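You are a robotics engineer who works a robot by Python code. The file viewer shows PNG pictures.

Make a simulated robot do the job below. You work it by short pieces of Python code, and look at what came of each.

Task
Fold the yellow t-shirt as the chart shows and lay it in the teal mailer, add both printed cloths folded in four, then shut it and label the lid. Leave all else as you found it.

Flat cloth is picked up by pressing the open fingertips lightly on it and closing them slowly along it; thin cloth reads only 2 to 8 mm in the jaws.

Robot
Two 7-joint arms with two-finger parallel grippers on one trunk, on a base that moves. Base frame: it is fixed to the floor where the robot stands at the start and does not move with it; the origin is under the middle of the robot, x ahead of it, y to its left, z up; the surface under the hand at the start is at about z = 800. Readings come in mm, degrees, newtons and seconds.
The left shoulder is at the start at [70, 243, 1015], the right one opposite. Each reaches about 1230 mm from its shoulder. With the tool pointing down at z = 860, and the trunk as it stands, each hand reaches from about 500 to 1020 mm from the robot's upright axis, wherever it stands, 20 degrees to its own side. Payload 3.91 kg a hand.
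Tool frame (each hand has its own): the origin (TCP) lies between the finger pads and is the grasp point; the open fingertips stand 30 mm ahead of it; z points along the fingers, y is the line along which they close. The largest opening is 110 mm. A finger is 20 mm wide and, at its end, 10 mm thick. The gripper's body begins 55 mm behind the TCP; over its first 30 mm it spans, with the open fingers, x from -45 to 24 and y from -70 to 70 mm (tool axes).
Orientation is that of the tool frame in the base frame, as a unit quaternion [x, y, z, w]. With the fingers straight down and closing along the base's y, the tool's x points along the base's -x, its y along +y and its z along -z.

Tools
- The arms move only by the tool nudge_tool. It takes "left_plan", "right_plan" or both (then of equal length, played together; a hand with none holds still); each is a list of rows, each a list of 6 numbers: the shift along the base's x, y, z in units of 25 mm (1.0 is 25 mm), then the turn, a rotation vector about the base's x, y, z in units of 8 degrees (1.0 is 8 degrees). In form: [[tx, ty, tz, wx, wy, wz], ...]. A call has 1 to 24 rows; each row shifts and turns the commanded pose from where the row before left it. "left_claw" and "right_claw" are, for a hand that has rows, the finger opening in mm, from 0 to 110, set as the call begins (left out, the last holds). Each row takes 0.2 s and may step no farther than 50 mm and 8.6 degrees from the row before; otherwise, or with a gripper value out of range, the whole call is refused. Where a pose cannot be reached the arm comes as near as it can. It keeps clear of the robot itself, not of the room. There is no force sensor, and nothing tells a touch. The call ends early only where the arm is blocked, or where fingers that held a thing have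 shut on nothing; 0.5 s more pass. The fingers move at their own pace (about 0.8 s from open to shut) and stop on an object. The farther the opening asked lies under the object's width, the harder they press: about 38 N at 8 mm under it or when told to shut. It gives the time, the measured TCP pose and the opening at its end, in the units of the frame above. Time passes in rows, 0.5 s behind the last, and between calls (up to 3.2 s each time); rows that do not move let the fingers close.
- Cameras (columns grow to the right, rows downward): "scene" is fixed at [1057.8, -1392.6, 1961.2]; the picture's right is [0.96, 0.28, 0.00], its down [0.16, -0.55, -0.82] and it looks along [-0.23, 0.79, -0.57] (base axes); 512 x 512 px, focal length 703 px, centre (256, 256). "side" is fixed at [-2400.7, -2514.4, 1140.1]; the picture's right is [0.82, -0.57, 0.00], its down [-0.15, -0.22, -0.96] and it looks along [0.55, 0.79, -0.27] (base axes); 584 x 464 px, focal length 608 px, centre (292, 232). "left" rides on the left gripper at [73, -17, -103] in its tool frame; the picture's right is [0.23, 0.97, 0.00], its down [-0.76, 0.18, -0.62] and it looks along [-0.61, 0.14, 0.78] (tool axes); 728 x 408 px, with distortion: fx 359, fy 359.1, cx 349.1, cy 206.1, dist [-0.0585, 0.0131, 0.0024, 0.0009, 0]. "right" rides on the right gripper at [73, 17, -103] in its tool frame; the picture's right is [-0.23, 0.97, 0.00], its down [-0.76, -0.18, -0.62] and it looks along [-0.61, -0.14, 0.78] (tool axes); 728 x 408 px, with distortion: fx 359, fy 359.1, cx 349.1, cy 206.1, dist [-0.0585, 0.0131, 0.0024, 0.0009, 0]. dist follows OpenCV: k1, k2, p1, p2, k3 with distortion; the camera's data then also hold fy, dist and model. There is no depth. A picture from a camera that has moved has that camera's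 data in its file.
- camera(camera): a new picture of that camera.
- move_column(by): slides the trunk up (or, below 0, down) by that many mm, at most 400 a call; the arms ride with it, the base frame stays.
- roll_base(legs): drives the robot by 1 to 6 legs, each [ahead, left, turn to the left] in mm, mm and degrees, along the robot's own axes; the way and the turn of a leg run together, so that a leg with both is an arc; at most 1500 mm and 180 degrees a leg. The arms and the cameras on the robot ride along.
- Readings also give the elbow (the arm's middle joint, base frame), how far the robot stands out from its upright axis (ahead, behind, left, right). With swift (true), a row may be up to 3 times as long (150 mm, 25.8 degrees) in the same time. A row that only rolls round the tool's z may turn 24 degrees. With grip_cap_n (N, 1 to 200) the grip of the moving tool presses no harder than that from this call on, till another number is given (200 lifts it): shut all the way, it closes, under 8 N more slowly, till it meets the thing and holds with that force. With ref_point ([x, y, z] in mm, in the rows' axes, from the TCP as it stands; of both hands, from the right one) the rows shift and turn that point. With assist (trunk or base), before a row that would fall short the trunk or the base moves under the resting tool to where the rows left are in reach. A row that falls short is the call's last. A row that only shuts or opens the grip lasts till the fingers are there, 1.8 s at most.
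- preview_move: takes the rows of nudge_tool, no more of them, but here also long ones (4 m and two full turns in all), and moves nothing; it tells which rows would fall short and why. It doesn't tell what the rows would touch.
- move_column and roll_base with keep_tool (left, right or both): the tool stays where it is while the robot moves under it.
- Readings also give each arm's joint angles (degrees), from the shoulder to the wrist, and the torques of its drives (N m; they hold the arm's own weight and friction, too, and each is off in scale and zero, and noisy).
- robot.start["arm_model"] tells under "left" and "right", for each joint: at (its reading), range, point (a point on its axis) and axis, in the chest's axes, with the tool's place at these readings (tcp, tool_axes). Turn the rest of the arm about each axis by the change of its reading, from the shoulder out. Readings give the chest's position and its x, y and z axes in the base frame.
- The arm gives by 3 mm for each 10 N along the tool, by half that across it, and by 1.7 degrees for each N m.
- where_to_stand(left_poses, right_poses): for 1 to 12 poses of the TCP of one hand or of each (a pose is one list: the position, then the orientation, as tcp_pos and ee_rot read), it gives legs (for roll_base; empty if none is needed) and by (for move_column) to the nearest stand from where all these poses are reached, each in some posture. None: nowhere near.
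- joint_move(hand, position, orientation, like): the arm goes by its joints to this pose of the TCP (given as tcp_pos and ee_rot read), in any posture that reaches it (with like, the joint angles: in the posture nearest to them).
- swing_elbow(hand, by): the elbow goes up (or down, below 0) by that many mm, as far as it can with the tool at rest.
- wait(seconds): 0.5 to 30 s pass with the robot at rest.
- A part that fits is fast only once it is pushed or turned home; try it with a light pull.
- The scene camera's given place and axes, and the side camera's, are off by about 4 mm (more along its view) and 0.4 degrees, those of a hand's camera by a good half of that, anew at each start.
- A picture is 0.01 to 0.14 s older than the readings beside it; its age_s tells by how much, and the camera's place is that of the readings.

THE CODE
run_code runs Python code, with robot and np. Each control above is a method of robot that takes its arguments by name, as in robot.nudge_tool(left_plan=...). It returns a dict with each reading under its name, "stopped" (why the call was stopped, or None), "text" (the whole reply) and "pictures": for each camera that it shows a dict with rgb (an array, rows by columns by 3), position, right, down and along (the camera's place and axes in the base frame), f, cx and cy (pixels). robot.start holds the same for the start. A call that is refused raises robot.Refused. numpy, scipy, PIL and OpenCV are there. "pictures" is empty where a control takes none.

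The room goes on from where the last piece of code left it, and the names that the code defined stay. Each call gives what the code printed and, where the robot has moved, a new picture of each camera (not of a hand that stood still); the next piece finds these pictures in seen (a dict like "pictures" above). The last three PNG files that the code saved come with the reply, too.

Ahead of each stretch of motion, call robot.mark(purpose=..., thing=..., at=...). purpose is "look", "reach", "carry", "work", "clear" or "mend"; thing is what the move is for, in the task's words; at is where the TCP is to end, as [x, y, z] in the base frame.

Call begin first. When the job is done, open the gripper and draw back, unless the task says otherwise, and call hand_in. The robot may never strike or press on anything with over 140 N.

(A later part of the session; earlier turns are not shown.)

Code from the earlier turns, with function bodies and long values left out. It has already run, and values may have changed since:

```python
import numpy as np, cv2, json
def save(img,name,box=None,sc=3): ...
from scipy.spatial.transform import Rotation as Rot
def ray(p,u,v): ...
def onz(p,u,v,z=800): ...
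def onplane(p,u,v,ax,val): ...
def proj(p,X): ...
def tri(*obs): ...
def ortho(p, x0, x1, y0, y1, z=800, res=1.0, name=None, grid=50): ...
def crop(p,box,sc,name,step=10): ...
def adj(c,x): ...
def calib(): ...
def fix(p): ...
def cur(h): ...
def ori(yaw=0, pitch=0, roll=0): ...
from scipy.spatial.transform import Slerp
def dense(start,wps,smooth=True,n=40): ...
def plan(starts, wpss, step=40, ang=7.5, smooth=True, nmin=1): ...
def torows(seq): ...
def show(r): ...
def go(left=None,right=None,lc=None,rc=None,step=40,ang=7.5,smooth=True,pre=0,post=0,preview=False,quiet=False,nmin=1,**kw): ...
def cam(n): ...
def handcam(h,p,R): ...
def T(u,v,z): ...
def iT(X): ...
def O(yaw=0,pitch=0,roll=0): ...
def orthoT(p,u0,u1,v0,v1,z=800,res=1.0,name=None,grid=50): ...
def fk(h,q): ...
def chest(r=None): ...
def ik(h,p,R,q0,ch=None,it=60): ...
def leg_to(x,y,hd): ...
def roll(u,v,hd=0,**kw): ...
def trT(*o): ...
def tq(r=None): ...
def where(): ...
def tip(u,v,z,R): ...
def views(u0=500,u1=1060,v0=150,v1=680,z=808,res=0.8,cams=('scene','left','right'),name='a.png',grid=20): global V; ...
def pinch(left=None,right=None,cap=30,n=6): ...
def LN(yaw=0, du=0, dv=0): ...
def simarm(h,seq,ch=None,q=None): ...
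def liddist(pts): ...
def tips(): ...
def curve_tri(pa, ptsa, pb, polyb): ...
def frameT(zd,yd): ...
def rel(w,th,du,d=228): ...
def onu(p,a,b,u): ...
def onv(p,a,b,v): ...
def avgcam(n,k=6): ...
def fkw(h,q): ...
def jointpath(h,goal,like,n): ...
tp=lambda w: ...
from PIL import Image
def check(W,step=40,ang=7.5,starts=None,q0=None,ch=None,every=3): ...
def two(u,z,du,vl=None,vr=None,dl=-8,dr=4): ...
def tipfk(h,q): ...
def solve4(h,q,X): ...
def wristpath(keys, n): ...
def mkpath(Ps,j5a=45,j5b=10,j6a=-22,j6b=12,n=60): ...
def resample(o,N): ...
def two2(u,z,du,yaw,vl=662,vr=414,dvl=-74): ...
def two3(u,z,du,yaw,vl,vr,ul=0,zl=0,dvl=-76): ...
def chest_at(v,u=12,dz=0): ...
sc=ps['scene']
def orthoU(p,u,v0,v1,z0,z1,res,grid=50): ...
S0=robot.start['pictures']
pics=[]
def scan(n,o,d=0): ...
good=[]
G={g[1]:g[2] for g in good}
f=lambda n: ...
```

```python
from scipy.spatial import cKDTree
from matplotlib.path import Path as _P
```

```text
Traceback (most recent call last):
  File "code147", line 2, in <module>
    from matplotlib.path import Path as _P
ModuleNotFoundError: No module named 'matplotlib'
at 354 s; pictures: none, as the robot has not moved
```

```python
from scipy.spatial import cKDTree
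BX=dict(uh=808.,zh=905.,vL=25.,vR=-268.,L=247.,F=78.,uf=558.)
def polypts(poly,st=4):
    poly=np.array(poly,np.float32);lo=poly.min(0);hi=poly.max(0)
    g=[(a,b) for a in np.arange(lo[0],hi[0]+.1,st) for b in np.arange(lo[1],hi[1]+.1,st) if cv2.pointPolygonTest(poly.reshape(-1,1,2),(float(a),float(b)),True)>=-0.5]
    return np.array(g)
SF=polypts([(2,0),(10,35),(45,72),(105,93),(208,93),(240,0)])
def lidax(th):
    t=np.radians(th);return np.array([-np.sin(t),0,np.cos(t)]),np.array([-np.cos(t),0,-np.sin(t)])   # along the lid, inward normal
def lidparts(th=0,aL=0,aR=0,f=0):
    er,en=lidax(th);ev=np.array([0,1.,0]);H=np.array([BX['uh'],0,BX['zh']]);o={}
    g=polypts([(0,BX['vR']),(BX['L'],BX['vR']),(BX['L'],BX['vL']),(0,BX['vL'])],6);o['lid']=H+g[:,:1]*er+g[:,1:]*ev
    for k,a,v,s in(('L',aL,BX['vL'],1),('R',aR,BX['vR'],-1)):
        a=np.radians(a);o[k]=H+v*ev+SF[:,:1]*er+SF[:,1:]*(s*np.cos(a)*ev+np.sin(a)*en)
    g=polypts([(0,BX['vR']+4),(BX['F'],BX['vR']+4),(BX['F'],BX['vL']-4),(0,BX['vL']-4)],4);a=np.radians(f)
    o['front']=H+BX['L']*er+g[:,:1]*(np.cos(a)*er+np.sin(a)*en)+g[:,1:]*ev
    return o
def boxpts():
    o=[]
    for z in np.arange(800,BX['zh']+.1,5):
        for u in np.arange(BX['uf']-1,812,5):
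            for v in(BX['vL']+2,BX['vL']+11,BX['vR']-2,BX['vR']-11):o.append((u,v,z))
        for v in np.arange(-279,37,5):o+= [(BX['uf'],v,z),(811,v,z)]
    return np.array(o)
BOXP=boxpts()
def cub(x0,x1,y0,y1,z0,z1,st=7):
    g=np.array(np.meshgrid(np.linspace(x0,x1,max(2,int((x1-x0)/st)+1)),np.linspace(y0,y1,max(2,int((y1-y0)/st)+1)),np.linspace(z0,z1,max(2,int((z1-z0)/st)+1)))).reshape(3,-1).T
    m=(g[:,0]==x0)|(g[:,0]==x1)|(g[:,1]==y0)|(g[:,1]==y1)|(g[:,2]==z0)|(g[:,2]==z1);return g[m]
def handparts(h,w):
    s=-1 if h=='left' else 1
    fing=np.vstack([cub(-10,10,w/2,w/2+10,5,30,5),cub(-10,10,-w/2-10,-w/2,5,30,5),cub(-10,10,w/2,w/2+15,-55,5,5),cub(-10,10,-w/2-15,-w/2,-55,5,5)])
    body=np.vstack([cub(-45,24,-70,70,-85,-55),cub(-55,35,-60,60,-125,-85),cub(-50,50,-50,50,-240,-125),cub(50,95,17*s-25,17*s+25,-140,-92)])
    return fing,body
def clear(h,w,pose,parts,skip=()):
    p,R=pose;M=R.as_matrix();fing,body=handparts(h,w);out={}
    F=iT(p+fing@M.T);B=iT(p+body@M.T)
    tr=cKDTree(np.vstack([v for k,v in parts.items()]+[BOXP]));out['body']=min(tr.query(B)[0].min(),B[(B[:,0]>515),2].min()-800 if (B[:,0]>515).any() else 999)
    tr=cKDTree(np.vstack([v for k,v in parts.items() if k not in skip]+[BOXP]));out['fing']=tr.query(F)[0].min()
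    return {k:round(float(v)) for k,v in out.items()}
def handgap(pl,pr,wl=10,wr=10):
    A=np.vstack(handparts('left',wl));B=np.vstack(handparts('right',wr))
    return round(float(cKDTree(pl[0]+A@pl[1].as_matrix().T).query(pr[0]+B@pr[1].as_matrix().T)[0].min()))
def flappose(h,a=0,th=0,r=176,d=58,tilt=55,back=0,off=0):
    # tip on the side flap at (r,d); fingers point to the crease and to the hinge
    er,en=lidax(th);ev=np.array([0,1.,0]);s=1 if h=='left' else -1;a=np.radians(a);t=np.radians(tilt)
    ed=s*np.cos(a)*ev+np.sin(a)*en;nn=-s*np.sin(a)*ev+np.cos(a)*en
    z=-ed*np.cos(t)-er*np.sin(t);x=-ed*np.sin(t)+er*np.cos(t)
    X=np.array([BX['uh'],BX['vL'] if s>0 else BX['vR'],BX['zh']])+r*er+d*ed-back*z+off*nn
    return tip(*X,frameT(z,np.cross(z,x)))
gl,gr=flappose('left',back=85),flappose('right',back=85)
Sl=lambda a,b,s:Slerp([0,1],Rot.concatenate([a,b]))(s)
WL=[tip(720,200,1150,Sl(cur('left')[1],gl[1],0.55)),gl]
WR=[tip(712,-385,1145,Sl(cur('right')[1],gr[1],0.55)),gr]
seq,res=check({'left':WL,'right':WR},step=35,ang=8,every=20)
pa=lidparts()
for a,b in zip(seq['left'],seq['right']): print(clear('left',36,a,pa),clear('right',36,b,pa))
st={'left':gl,'right':gr};q0={h:res[h][-1][0] for h in res}
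W={h:[flappose(h)]+[flappose(h,a) for a in(25,50,75,102)]+[flappose(h,100,t) for t in(15,30,45)] for h in st}
s2,r2=check(W,step=30,starts=st,q0=q0,every=4)
for a,th in((0,0),(50,0),(102,0),(110,0),(100,25),(100,45)):
    pa=lidparts(th,a,a);A,B=flappose('left',a,th),flappose('right',a,th);print(a,th,clear('left',9,A,pa,'L'),clear('right',9,B,pa,'R'),handgap(A,B))
```

```text
left 13 maxerr 0.12 min lid 246
   0 [ 93.  86. -84. 113. -65.  86.  28.] elb [ 165.  521. 1202.] wr [ 620.  324. 1278.]
   12 [ 91.  63. -76.  90. -59.  87. -59.] elb [ 363.  449. 1206.] wr [ 808.  258. 1331.]
right 13 maxerr 0.14 min lid 156
   0 [ 89.  43. -84. 116. -82.  71.  72.] elb [ 500. -844. 1191.] wr [ 683. -380. 1231.]
   12 [ 86.  44. -69.  98. -70.  79. -36.] elb [ 489. -856. 1180.] wr [ 808. -501. 1331.]
{'body': 200, 'fing': 198} {'body': 34, 'fing': 114}
{'body': 198, 'fing': 187} {'body': 59, 'fing': 111}
{'body': 197, 'fing': 176} {'body': 87, 'fing': 107}
{'body': 199, 'fing': 167} {'body': 112, 'fing': 101}
{'body': 200, 'fing': 156} {'body': 123, 'fing': 96}
{'body': 193, 'fing': 141} {'body': 133, 'fing': 91}
{'body': 185, 'fing': 125} {'body': 138, 'fing': 86}
{'body': 174, 'fing': 109} {'body': 135, 'fing': 79}
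{'body': 163, 'fing': 92} {'body': 133, 'fing': 68}
{'body': 153, 'fing': 75} {'body': 131, 'fing': 57}
{'body': 143, 'fing': 61} {'body': 130, 'fing': 48}
{'body': 134, 'fing': 49} {'body': 128, 'fing': 43}
{'body': 125, 'fing': 44} {'body': 125, 'fing': 44}
left 24 maxerr 95.39 min lid 163
   0 [ 91.  63. -76.  90. -59.  87. -59.] elb [ 363.  449. 1206.] wr [ 808.  258. 1331.]
   4 [ 87.  64. -79.  98. -64.  75. -49.] elb [ 358.  452. 1187.] wr [ 787.  205. 1261.]
   8 [ 89.  70. -82. 112. -81.  63. -11.] elb [ 306.  479. 1197.] wr [ 696.  172. 1261.]
   12 [  92.   69.  -85.  122. -104.   66.   33.] elb [ 314.  475. 1206.] wr [ 638.   98. 1261.]
   16 [  94.   61.  -86.  125. -118.   83.   71.] elb [ 382.  437. 1216.] wr [ 626.    3. 1261.]
   20 [  87.   67.  -91.  141. -152.   82.   91.] elb [ 335.  465. 1178.] wr [ 501.   -7. 1162.]
   23 [  97.   64. -125.  144. -164.   89.  116.] elb [ 349.  457. 1203.] wr [ 440.   -2. 1027.]
right 24 maxerr 0.15 min lid 165
   0 [ 86.  44. -69.  98. -70.  79. -36.] elb [ 489. -856. 1180.] wr [ 808. -501. 1331.]
   4 [ 83.  43. -73. 102. -78.  70. -25.] elb [ 498. -844. 1155.] wr [ 786. -449. 1261.]
   8 [ 86.  45. -78. 115. -99.  66.  18.] elb [ 485. -861. 1178.] wr [ 696. -415. 1261.]
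   12 [  89.   40.  -81.  120. -116.   78.   58.] elb [ 517. -822. 1195.] wr [ 638. -341. 1261.]
   16 [  91.   30.  -83.  117. -121.   97.   89.] elb [ 568. -739. 1208.] wr [ 627. -245. 1261.]
   20 [  89.   29.  -94.  131. -149.  104.  108.] elb [ 571. -731. 1191.] wr [ 502. -236. 1162.]
   23 [ 105.   15. -127.  135. -164.  112.  140.] elb [ 599. -613. 1310.] wr [ 428. -236. 1029.]
0 0 {'body': 40, 'fing': 55} {'body': 40, 'fing': 50} 393
50 0 {'body': 40, 'fing': 53} {'body': 40, 'fing': 50} 298
102 0 {'body': 40, 'fing': 46} {'body': 40, 'fing': 46} 89
110 0 {'body': 40, 'fing': 42} {'body': 40, 'fing': 42} 25
100 25 {'body': 40, 'fing': 47} {'body': 40, 'fing': 47} 99
100 45 {'body': 40, 'fing': 47} {'body': 40, 'fing': 47} 99
at 354 s; pictures: none, as the robot has not moved
```

```python
robot.mark(purpose='reach',thing='teal mailer',at=list(map(float,gr[0])))
go(left=WL,right=WR,step=35,ang=8,lc=36,rc=36); tips()
ps={n:avgcam(n,4) for n in ('left','right','scene')}
def overlay(p,pts,name,box=None,sc=2,col=(255,255,0)):
    box=box or (0,0,p['rgb'].shape[1],p['rgb'].shape[0]);a=p['rgb'][box[1]:box[3],box[0]:box[2]]
    im=np.array(Image.fromarray(a).resize((int(a.shape[1]*sc),int(a.shape[0]*sc)),Image.BICUBIC))
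    for P_ in pts:
        X=np.array([T(*x) for x in P_]);px=(proj(p,X)-box[:2]+0.5)*sc
        for q in px: cv2.circle(im,(int(q[0]),int(q[1])),2,col,-1)
    Image.fromarray(im).save(name)
def outline(th=0,aL=0,aR=0,f=0):
    er,en=lidax(th);ev=np.array([0,1.,0]);H=np.array([BX['uh'],0,BX['zh']]);o=[]
    S_=np.array([(2,0),(10,35),(45,72),(105,93),(208,93),(224,46),(240,0)])
    for a,v,s in((aL,BX['vL'],1),(aR,BX['vR'],-1)):
        a=np.radians(a);o.append(H+v*ev+S_[:,:1]*er+S_[:,1:]*(s*np.cos(a)*ev+np.sin(a)*en))
    a=np.radians(f);g=np.array([(d,v) for d in(0,BX['F']) for v in np.linspace(BX['vR']+4,BX['vL']-4,5)])
    o.append(H+BX['L']*er+g[:,:1]*(np.cos(a)*er+np.sin(a)*en)+g[:,1:]*ev)
    o.append(np.array([(u,v,BX['zh']) for u in(BX['uf'],683,808) for v in(BX['vL']+11,BX['vL']+2,BX['vR']-2,BX['vR']-11)]))
    return o
overlay(ps['left'],outline(),'a.png',(150,0,600,290),2.6);overlay(ps['right'],outline(),'b.png',(130,0,580,290),2.6)
```

```text
12 rows
left [789.2, 231.0, 1174.8] [0.709, -0.638, 0.223, 0.202] w 36.0 J [91.6, 64.5, -76.9, 92.2, -58.7, 86.4, -58.8] elb [304.0, 486.0, 1214.0]
right [844.7, -307.5, 1174.8] [0.639, 0.709, 0.201, -0.221] w 35.6 J [85.7, 44.9, -68.7, 99.8, -70.5, 79.4, -34.9] elb [572.0, -809.0, 1180.0]
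t 357.6 stopped None base [37.6, -260.9, 5.5] chest [51.3, -255.2, 1197.0]
left tip [ 808.7  131.4 1150.2] w 36.0 tq [46.46, -1.13, 26.65, -1.11, 0.39, -0.26, -0.37]
right tip [ 808.7 -375.6 1150.2] w 35.6 tq [47.67, 4.02, 18.88, 2.69, 0.1, -0.69, 0.07]
at 358 s; pictures: scene, right, left, side, a.png, b.png
```

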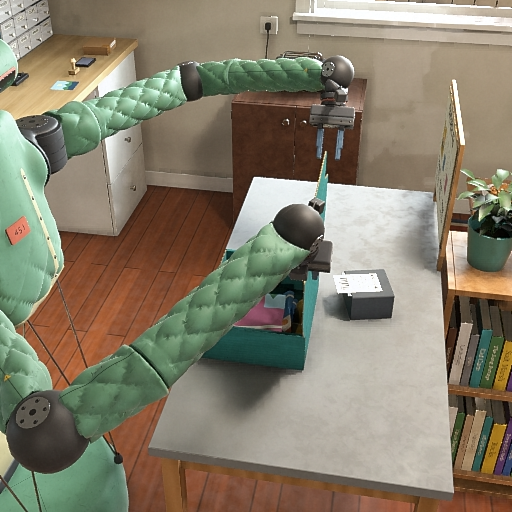

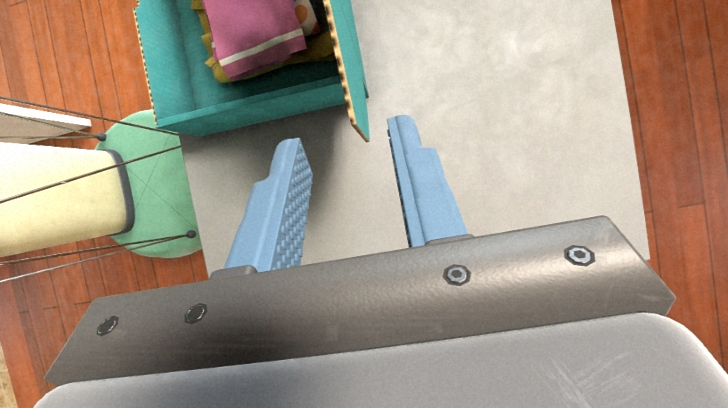

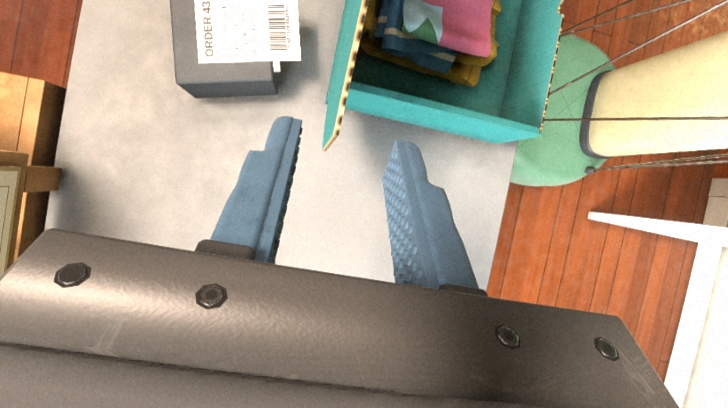

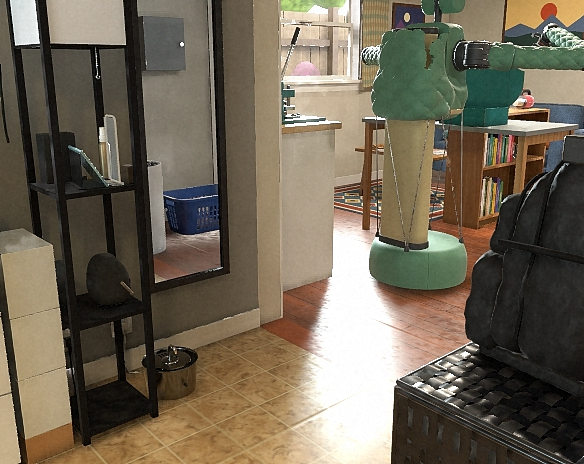

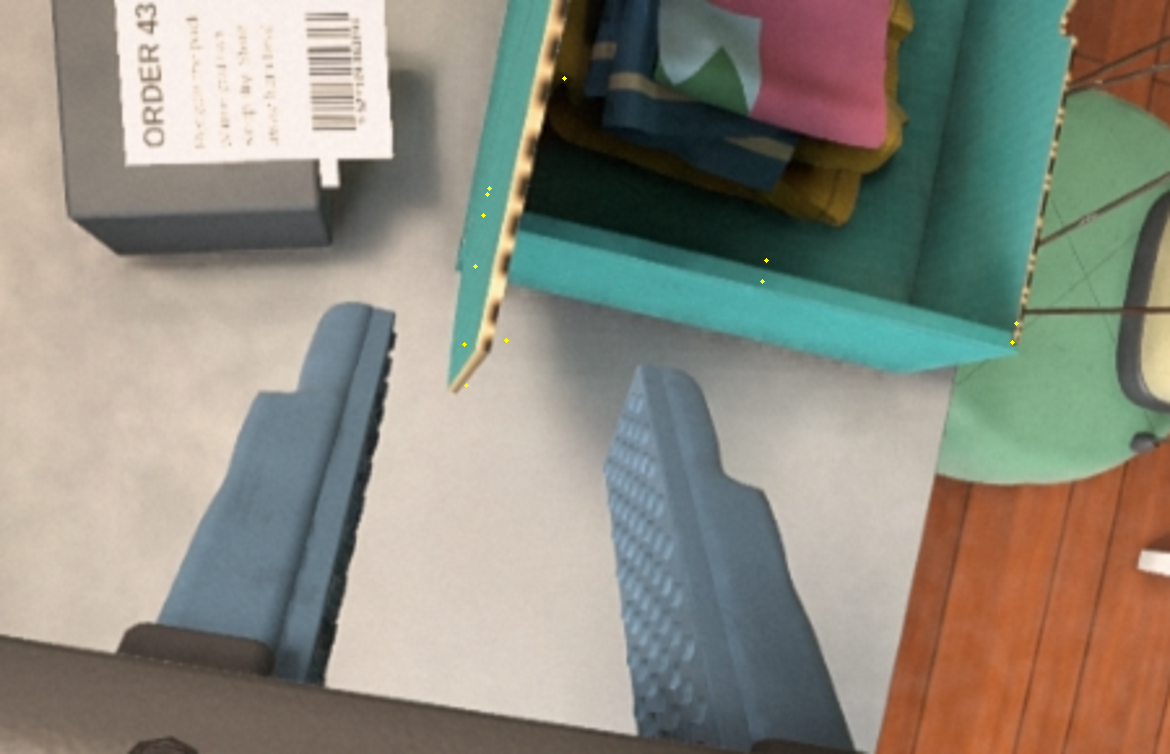

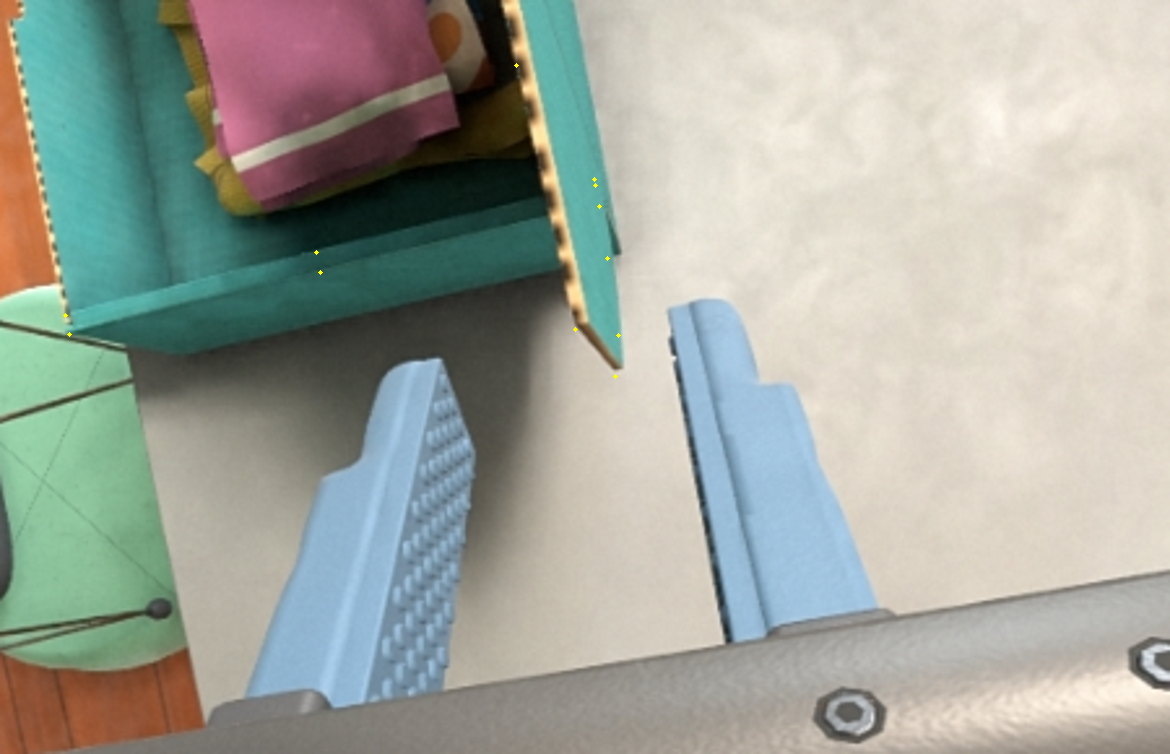

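```python
pl,pr=ps['left'],ps['right']
L_=lambda x,y:(150+x/2.6-0.5,y/2.6-0.5);R_=lambda x,y:(130+x/2.6-0.5,y/2.6-0.5)
print('L flap top corner',iT(onz(pl,*L_(487,350),1113)).round(1),'low corner',iT(onz(pl,*L_(453,390),1010)).round(1))
print('R flap top corner',iT(onz(pr,*R_(581,322),1113)).round(1),'low corner',iT(onz(pr,*R_(619,366),1010)).round(1))
for z in (900,905):
    print(z,'L rim in',[iT(onz(pl,*L_(*a),z)).round(1) for a in((528,214),(765,268),(1015,329))],'out',[iT(onz(pl,*L_(*a),z)).round(1) for a in((522,233),(760,289),(1015,351))])
    print(z,'R rim in',[iT(onz(pr,*R_(*a),z)).round(1) for a in((545,199),(316,252),(72,311))],'out',[iT(onz(pr,*R_(*a),z)).round(1) for a in((548,216),(320,270),(70,331))])
    print(z,'front',[iT(onz(pl,*L_(*a),z)).round(1) for a in((1020,320),(1070,45))],[iT(onz(pr,*R_(*a),z)).round(1) for a in((68,310),(15,25))])
print('notch',trT((pl,*L_(1072,38)),(pl,*L_(1072,38))) if 0 else '')
print('pink corner',trT((pl,*L_(885,148)),(sc,229,323)) if 0 else '')
print('label',[iT(onz(pl,*L_(*a),872)).round(0) for a in((127,164),(392,157),(385,0))])
crop(pl,(160,0,330,110),7,'a.png')
```

```text
L flap top corner [ 811.5  120.6 1113. ] low corner [ 811.9  120.1 1010. ]
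R flap top corner [ 809.4 -359.8 1113. ] low corner [ 809.5 -358.  1010. ]
900 L rim in [array([789.4,  29.7, 900. ]), array([681.1,  28.6, 900. ]), array([554.9,  28. , 900. ])] out [array([790.4,  38.2, 900. ]), array([681.6,  38.3, 900. ]), array([552.7,  38. , 900. ])]
900 R rim in [array([ 785.6, -269.1,  900. ]), array([ 681. , -268.3,  900. ]), array([ 558.1, -267.2,  900. ])] out [array([ 785.5, -276.5,  900. ]), array([ 681.2, -276.5,  900. ]), array([ 555.1, -276. ,  900. ])]
900 front [array([553.3,  23.3, 900. ]), array([ 554.4, -108.5,  900. ])] [array([ 556.2, -266.2,  900. ]), array([ 556.7, -130.2,  900. ])]
905 L rim in [array([789.9,  31.1, 905. ]), array([682.9,  30.1, 905. ]), array([558.3,  29.5, 905. ])] out [array([790.8,  39.5, 905. ]), array([683.4,  39.6, 905. ]), array([556.1,  39.3, 905. ])]
905 R rim in [array([ 786.1, -270.6,  905. ]), array([ 682.8, -269.8,  905. ]), array([ 561.5, -268.7,  905. ])] out [array([ 786. , -277.9,  905. ]), array([ 683. , -277.9,  905. ]), array([ 558.5, -277.4,  905. ])]
905 front [array([556.6,  24.8, 905. ]), array([ 557.8, -105.3,  905. ])] [array([ 559.5, -267.8,  905. ]), array([ 560.1, -133.5,  905. ])]
notch 
pink corner 
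label [array([964.,  38., 872.]), array([852.,  10., 872.]), array([868., -58., 872.])]
a.png box (160, 0, 330, 110) scale 7
at 358 s; pictures: a.png
```

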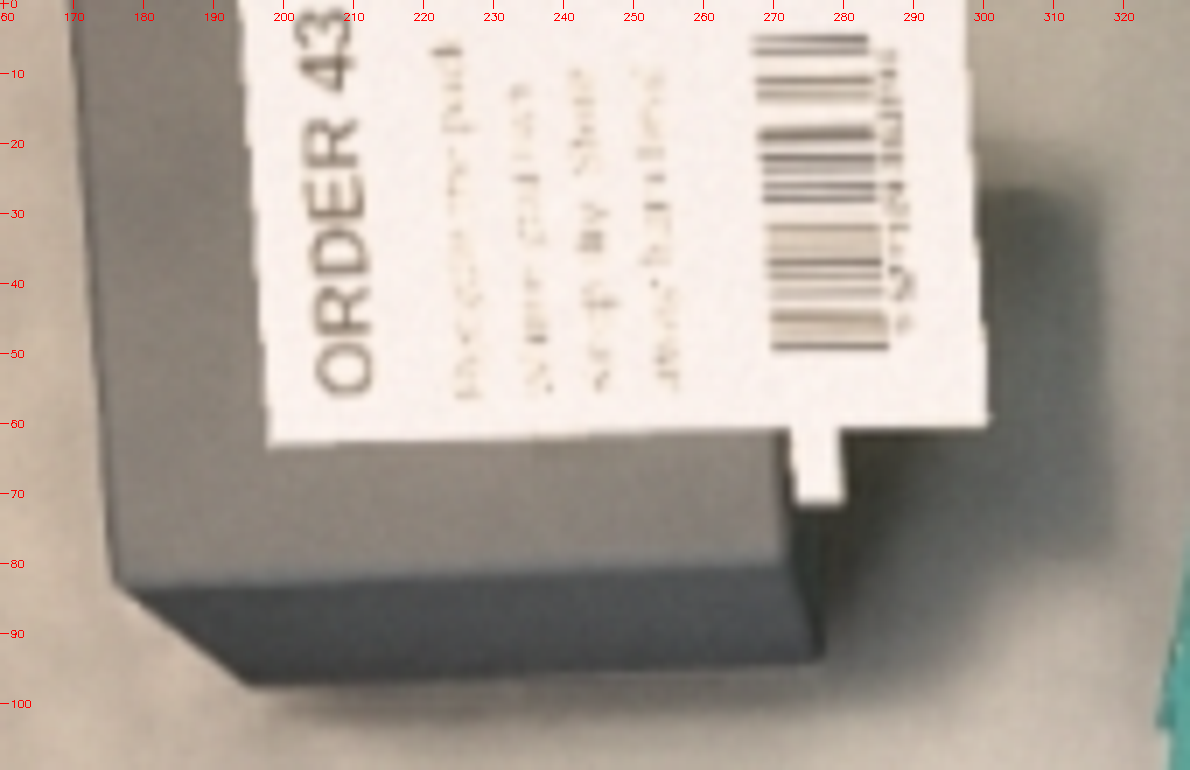

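```python
BX.update(uh=810.3,zh=903.,vL=27.,vR=-266.5,L=249.,uf=557.);BOXP=boxpts()
def fp(h,a=0,th=0,**k):
    p,R=flappose(h,a,th,r=178,**k);return (p+T(1.0 if h=='left' else -1.0,0,0),R)
robot.mark(purpose='reach',thing='teal mailer',at=list(map(float,fp('right')[0])))
go(left=[fp('left')],right=[fp('right')],step=24,lc=20,rc=20,quiet=True)
W={h:[fp(h,a) for a in(15,30,45,60,75,90,106)] for h in('left','right')}
pv=go(**W,step=30,ang=7,preview=True)
if 'every row' in pv['text']:
    robot.mark(purpose='work',thing='teal mailer',at=list(map(float,W['right'][-1][0])))
    go(**W,step=30,ang=7,lc=9,rc=9,pre=2); tips()
    ps={n:avgcam(n,3) for n in ('left','right','scene')}
    o=outline(0,100,100)
    overlay(ps['left'],o,'a.png',(150,0,600,290),2.2);overlay(ps['right'],o,'b.png',(130,0,580,290),2.2);overlay(ps['scene'],o,'c.png',(170,130,400,390),3.5)
```

```text
16 rows; every row is in reach
STOPPED clock: 363.2
left_tcp_pos: [729.4, 112.1, 1106.2]
left_ee_rot: [0.953, -0.009, 0.302, 0.003]
left_grip_width: 8.6
left_joint angles: [93.9, 66.3, -85.8, 125.7, -113.1, 74.4, 55.8]
left_joint torques: [38.02, -2.6, 24.11, -1.27, -0.38, -0.42, -0.32]
left_elbow: [289.0, 492.0, 1218.0]
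right_tcp_pos: [758.4, -199.5, 1106.0]
right_ee_rot: [0.947, 0.107, 0.3, -0.037]
right_grip_width: 9.2
right_joint angles: [89.5, 34.7, -81.2, 121.2, -120.9, 89.5, 77.0]
right_joint torques: [44.4, 0.03, 17.57, 0.9, -0.91, -0.57, 0.06]
right_elbow: [623.1, -724.0, 1199.0]
left joints allow a turn about the tool's z of: [230.0, -120.0]
right joints allow a turn about the tool's z of: [120.0, -260.0]
trunk travel left (down, up): [-643.0, 297.0]
robot x, y, heading: [37.5, -260.9, 5.5]
stands out: [750.0, 270.0, 810.0, 600.0]
chest position: [50.1, -254.8, 1196.9]
chest axes: [[0.9953, 0.0966, -0.009], [-0.0966, 0.9953, -0.002], [0.0087, 0.0028, 1.0]]
stopped in row 15 (left hand): the held thing left the tool; the commanded pose is now the measured one
18 rows
left [729.4, 112.1, 1106.2] [0.953, -0.009, 0.302, 0.003] w 8.6 J [93.9, 66.3, -85.8, 125.7, -113.1, 74.4, 55.8] elb [289.0, 492.0, 1218.0]
right [758.4, -199.5, 1106.0] [0.947, 0.107, 0.3, -0.037] w 9.2 J [89.5, 34.7, -81.2, 121.2, -120.9, 89.5, 77.0] elb [623.1, -724.0, 1199.0]
t 363.2 stopped stopped in row 15 (left hand): the held thing left the tool; the commanded pose is now the measured one base [37.5, -260.9, 5.5] chest [50.1, -254.8, 1196.9]
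left tip [ 754.2   34.4 1081.7] w 8.6 tq [38.02, -2.6, 24.11, -1.27, -0.38, -0.42, -0.32]
right tip [ 751.  -274.1 1081.5] w 9.2 tq [44.4, 0.03, 17.57, 0.9, -0.91, -0.57, 0.06]
Traceback (most recent call last):
  File "code151", line 13, in <module>
    overlay(ps['left'],o,'a.png',(150,0,600,290),2.2);overlay(ps['right'],o,'b.png',(130,0,580,290),2.2);overlay(ps['scene'],o,'c.png',(170,130,400,390),3.5)
    ~~~~~~~^^^^^^^^^^^^^^^^^^^^^^^^^^^^^^^^^^^^^^^^^^
  File "code149", line 9, in overlay
    for q in px: cv2.circle(im,(int(q[0]),int(q[1])),2,col,-1)
                 ~~~~~~~~~~^^^^^^^^^^^^^^^^^^^^^^^^^^^^^^^^^^^
cv2.error: OpenCV(4.12.0) :-1: error: (-5:Bad argument) in function 'circle'
> Overload resolution failed:
>  - Can't parse 'center'. Sequence item with index 1 has a wrong type
>  - Can't parse 'center'. Sequence item with index 1 has a wrong type
at 363 s; pictures: scene, right, left, side
```

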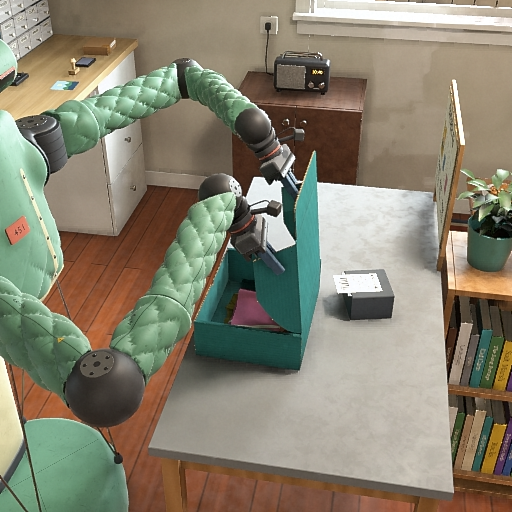

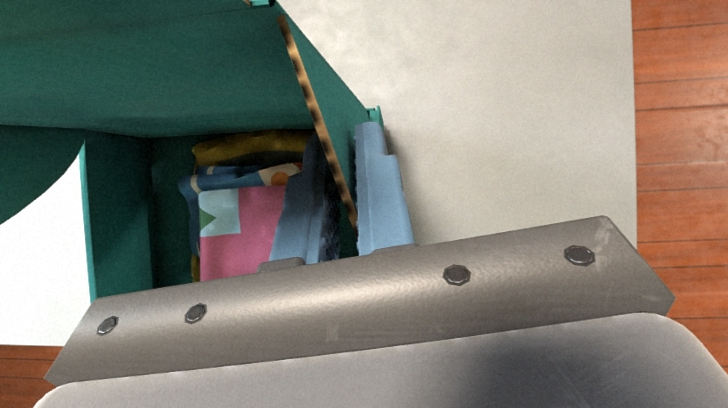

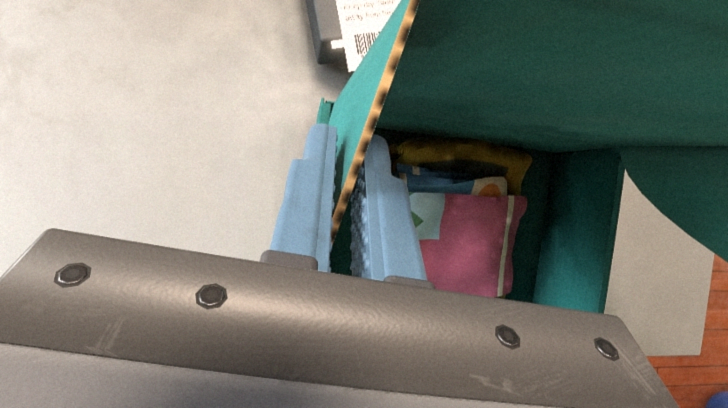

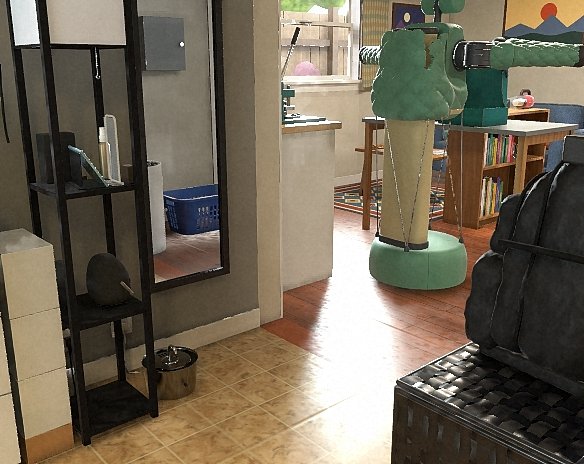

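```python
def overlay(p,pts,name,box=None,sc=2,col=(255,255,0)):
    box=box or (0,0,p['rgb'].shape[1],p['rgb'].shape[0]);a=p['rgb'][box[1]:box[3],box[0]:box[2]]
    im=np.array(Image.fromarray(a).resize((int(a.shape[1]*sc),int(a.shape[0]*sc)),Image.BICUBIC))
    for P_ in pts:
        X=np.array([T(*x) for x in P_]);D=X-np.array(p['position']);d=D@np.array(p['along']);px=(proj(p,X)-box[:2]+0.5)*sc
        for q,dd,n in zip(px,d,np.linalg.norm(D,axis=1)):
            if dd>0.55*n and np.all(np.abs(q)<5000): cv2.circle(im,(int(q[0]),int(q[1])),2,col,-1)
    for u in range(int(np.ceil(box[0]/20)*20),box[2],20):
        c=int((u-box[0]+0.5)*sc);cv2.line(im,(c,0),(c,8),(255,0,0),1);cv2.putText(im,str(u),(c-10,20),0,0.35,(255,0,0),1)
    for v in range(int(np.ceil(box[1]/20)*20),box[3],20):
        c=int((v-box[1]+0.5)*sc);cv2.line(im,(0,c),(8,c),(255,0,0),1);cv2.putText(im,str(v),(10,c+4),0,0.35,(255,0,0),1)
    Image.fromarray(im).save(name)
ps={n:avgcam(n,4) for n in ('left','right','scene')}
sc=ps['scene']
print('box foot',[iT(onz(sc,*a,801)).round(1) for a in((195.5,354.5),(298.5,368))])
crop(sc,(180,135,340,385),4,'c.png');crop(ps['left'],(280,0,728,290),2.5,'a.png');crop(ps['right'],(0,0,450,290),2.5,'b.png')
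```

```text
box foot [array([ 548.9, -275. ,  801. ]), array([ 799.4, -275.8,  801. ])]
c.png box (180, 135, 340, 385) scale 4
a.png box (280, 0, 728, 290) scale 2.5
b.png box (0, 0, 450, 290) scale 2.5
at 363 s; pictures: c.png, a.png, b.png
```

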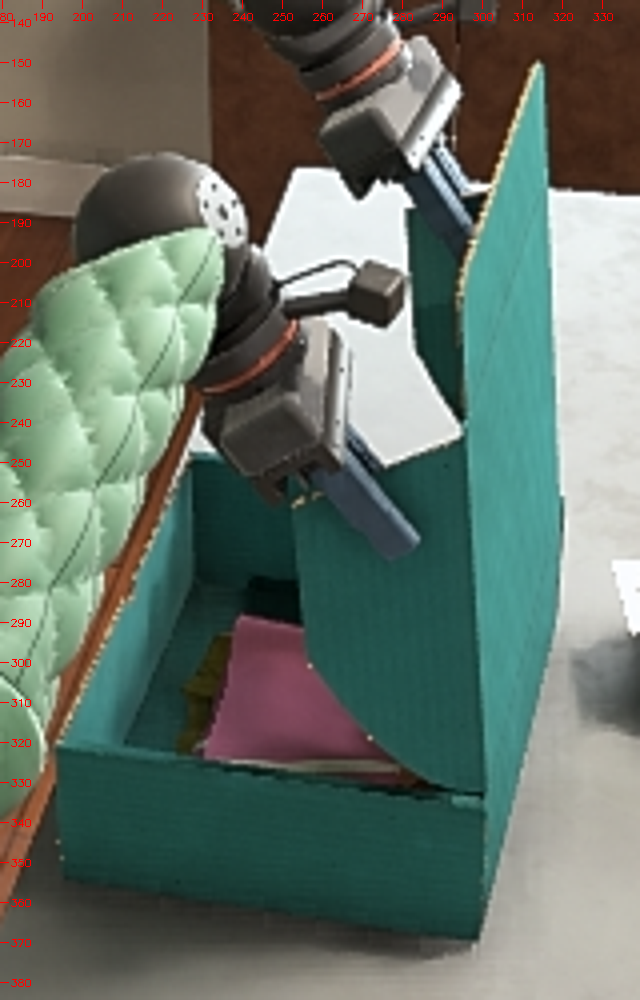

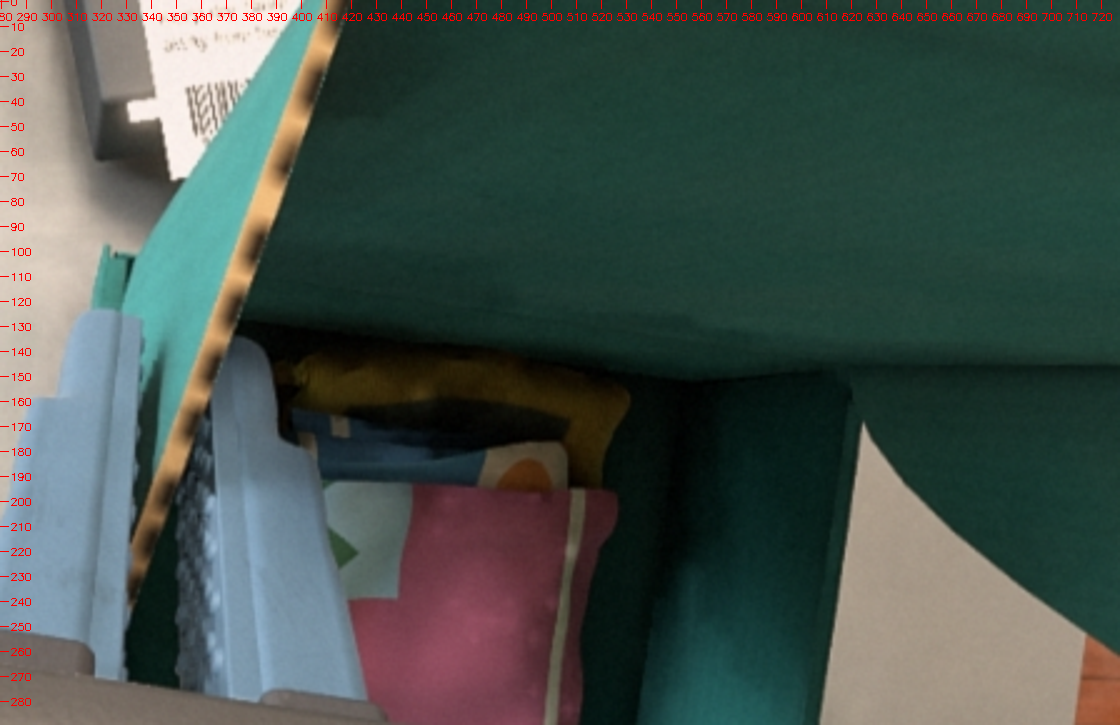

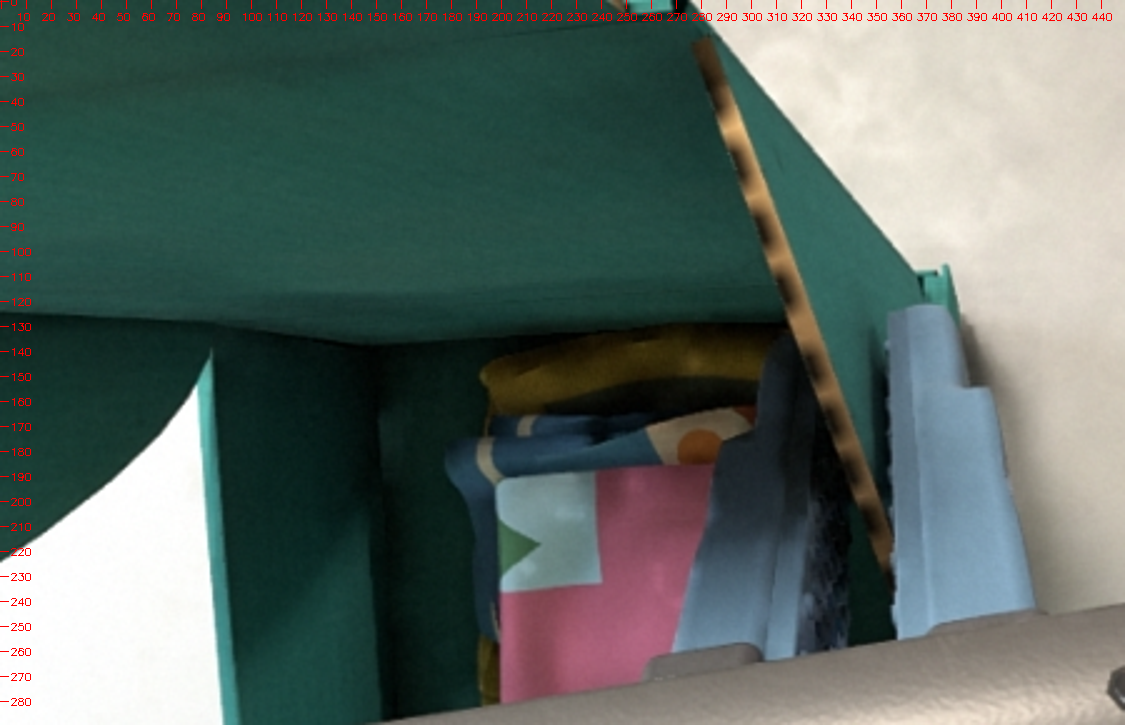

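```python
from scipy.optimize import least_squares
def mpt(P,kind,a,b):
    # P: dict tu,tv,yaw,th,aL,aR,f ; returns table-frame point
    er,en=lidax(P['th']);ev=np.array([0,1.,0]);H=np.array([BX['uh'],0,BX['zh']])
    if kind in 'LR':
        s=1 if kind=='L' else -1;an=np.radians(P['a'+kind]);X=H+(BX['vL'] if s>0 else BX['vR'])*ev+a*er+b*(s*np.cos(an)*ev+np.sin(an)*en)
    elif kind=='F':
        an=np.radians(P['f']);X=H+BX['L']*er+a*(np.cos(an)*er+np.sin(an)*en)+b*ev
    elif kind=='T': X=H+a*er+b*ev
    else: X=np.array(a,float)
    c=np.array([683,-120,0.]);return Rot.from_euler('z',P['yaw'],degrees=True).apply(X-c)+c+np.array([P['tu'],P['tv'],0])
def fit(obs,P0,free):
    def res(x):
        P={**P0,**dict(zip(free,x))};r=[]
        for p,px,m in obs:
            if isinstance(m,list):
                A,B=proj(p,np.array([T(*mpt(P,*m[0])),T(*mpt(P,*m[1]))]));d=(B-A)/np.linalg.norm(B-A);e=np.array(px)-A;r.append(d[0]*e[1]-d[1]*e[0])
            else: r+=list(proj(p,T(*mpt(P,*m)))[0]-np.array(px))
        return np.array(r)
    s=least_squares(res,[P0[k] for k in free],loss='soft_l1');P={**P0,**dict(zip(free,s.x))};print({k:round(float(v),1) for k,v in P.items()},'res',s.fun.round(1));return P
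pl,pr=ps['left'],ps['right']
obs=[(sc,(252.5,261),('R',208,93)),(sc,(295.5,243),('R',240,0)),(sc,(257,301),('R',105,93)),(sc,(281,187),('L',208,93)),(sc,(283,222),('L',105,93)),
(sc,(195.5,354.5),('B',(557,-278,801),0)),(sc,(298.5,368),('B',(811,-278,801),0)),(sc,(193.7,320.5),('B',(557,-278,903),0)),(sc,(227,248),('B',(557,38,903),0)),
(pr,(281,15),('R',240,0)),(pr,(352,220),[('R',240,0),('R',208,93)]),(pl,(410,5),[('L',240,0),('L',208,93)]),(pl,(336,225),[('L',240,0),('L',208,93)]),
(pr,(377,106),('B',(811,-278,903),0)),(pl,(322,98),('B',(811,38,903),0))]
P0=dict(tu=-8,tv=0,yaw=0,th=5,aL=72,aR=72,f=0)
PB=fit(obs,P0,['tu','tv','yaw','th','aL','aR'])
for a in((294,207),(314,149.5)):
    print('front top',[onv(sc,*a,v).round(0) for v in ((-262,) if a[0]<300 else (23,))])
print(mpt(PB,'F',78,-262).round(0),mpt(PB,'F',78,23).round(0))
```

```text
{'tu': -2.6, 'tv': 3.0, 'yaw': -1.9, 'th': 5.3, 'aL': 80.5, 'aR': 76.6, 'f': 0.0} res [ 1.3  0.3  1.   2.   0.9 -1.2  0.3  0.4  0.9  0.6  0.6 -1.2  1.4  1.2  0.5  0.3  0.1 -0.8 -1.5  0.2  0.1  1.  -0.1 -0.1  1.8  1.5  0.3]
front top [array([ 771., -262., 1231.])]
front top [array([ 781.,   23., 1224.])]
[ 773. -262. 1229.] [ 782.   23. 1229.]
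at 363 s; pictures: none, as the robot has not moved
```

```python
def flapframe(P,k,a=None):
    Q=dict(P)
    if a is not None:Q['a'+k]=a
    O_=mpt(Q,k,0,0);er=mpt(Q,k,1,0)-O_;ed=mpt(Q,k,0,1)-O_;Q['a'+k]+=90;nn=mpt(Q,k,0,1)-O_
    return O_,er,ed,nn
def pushpose(P,k,a,ah,w,r,d,tilt=55):
    O_,er,ed,nn=flapframe(P,k,a);C=O_+r*er+d*ed-1.5*nn
    _,_,edh,nh=flapframe(P,k,ah);t=np.radians(tilt);z=-edh*np.cos(t)-er*np.sin(t);x=-edh*np.sin(t)+er*np.cos(t)
    return tip(*(C+nh*w/2),frameT(z,np.cross(z,x)))
RD={}
for h,k in(('left','L'),('right','R')):
    p,R=cur(h);X=iT(p+30*R.as_matrix()[:,2]);O_,er,ed,nn=flapframe(PB,k);RD[k]=((X-O_)@er,(X-O_)@ed);print(h,np.round(RD[k]),((X-O_)@nn).round(1))
def lidparts2(P):
    o=lidparts(P['th'],P['aL'],P['aR'],P['f']);c=np.array([683,-120,0.]);Rz=Rot.from_euler('z',P['yaw'],degrees=True)
    return {k:Rz.apply(v-c)+c+np.array([P['tu'],P['tv'],0]) for k,v in o.items()}
seqa=[(86,84,30),(98,88,34),(110,90,34),(121,92,34)]
W={h:[pushpose(PB,k,a,ah,34,*RD[k],tilt=50) for a,ah,w in seqa] for h,k in(('left','L'),('right','R'))}
for i,(a,ah,w) in enumerate(seqa):
    pa=lidparts2({**PB,'aL':a,'aR':a});print(a,clear('left',34,W['left'][i],pa,'L'),clear('right',34,W['right'][i],pa,'R'),handgap(W['left'][i],W['right'][i],34,34),iT(W['left'][i][0]).round(0),iT(W['right'][i][0]).round(0))
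pv=go(**W,step=8,preview=True)
```

```text
left [183.  42.] 0.2
right [183.  36.] 0.1
86 {'body': 35, 'fing': 36} {'body': 30, 'fing': 28} 137 [ 730.   18. 1103.] [ 728. -254. 1102.]
98 {'body': 36, 'fing': 34} {'body': 31, 'fing': 28} 114 [ 731.    8. 1103.] [ 729. -245. 1102.]
110 {'body': 37, 'fing': 33} {'body': 33, 'fing': 27} 96 [ 733.   -2. 1103.] [ 732. -237. 1103.]
121 {'body': 39, 'fing': 28} {'body': 35, 'fing': 22} 75 [ 737.  -10. 1103.] [ 735. -231. 1103.]
7 rows; every row is in reach
at 363 s; pictures: scene, side
```

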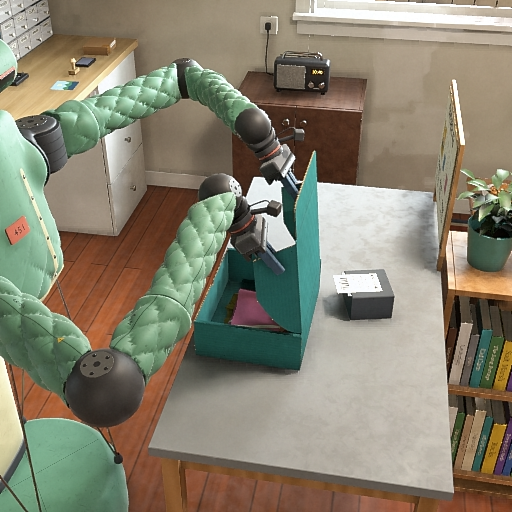

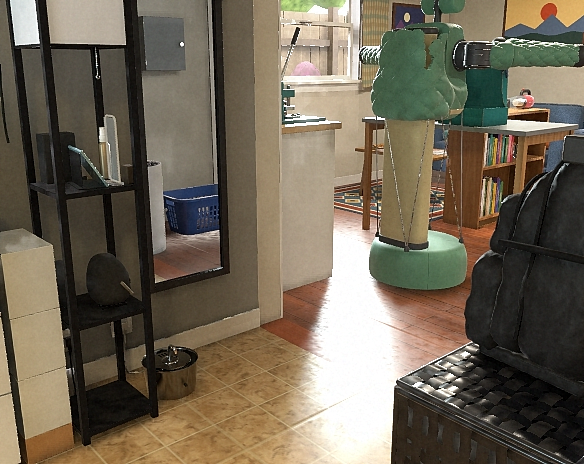

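```python
W={h:[pushpose(PB,k,a,ah,40,183,42,tilt=52) for a,ah,w in seqa] for h,k in(('left','L'),('right','R'))}
robot.mark(purpose='work',thing='teal mailer',at=list(map(float,W['right'][-1][0])))
go(**W,step=8,lc=40,rc=40,pre=1); tips()
ps={n:avgcam(n,3) for n in ('left','right','scene')}
o=[np.array([mpt({**PB,'aL':125,'aR':125},k,*x) for k in 'LR' for x in((105,93),(208,93),(240,0),(45,72))])]
overlay(ps['scene'],o,'c.png',(180,135,340,385),4);overlay(ps['left'],o,'a.png',(280,0,728,290),2.2);overlay(ps['right'],o,'b.png',(0,0,450,290),2.2)
```

```text
9 rows
left [735.7, 64.0, 1103.4] [0.929, 0.052, 0.367, -0.018] w 40.0 J [91.6, 61.1, -85.2, 129.2, -126.6, 78.8, 71.7] elb [334.0, 472.0, 1209.0]
right [750.0, -148.7, 1103.1] [0.929, 0.015, 0.37, -0.005] w 40.6 J [89.5, 26.6, -83.5, 120.2, -131.4, 99.1, 91.5] elb [651.0, -653.0, 1197.0]
t 365.9 stopped None base [37.6, -260.9, 5.6] chest [50.8, -254.2, 1196.8]
left tip [ 758.9  -11.9 1081.5] w 40.0 tq [40.49, -1.85, 24.82, -0.04, -0.39, -0.76, -0.38]
right tip [ 751.3 -226.5 1081.3] w 40.6 tq [47.19, 0.29, 18.69, 1.48, -0.96, -0.75, 0.06]
at 366 s; pictures: scene, right, left, side, c.png, a.png, b.png
```

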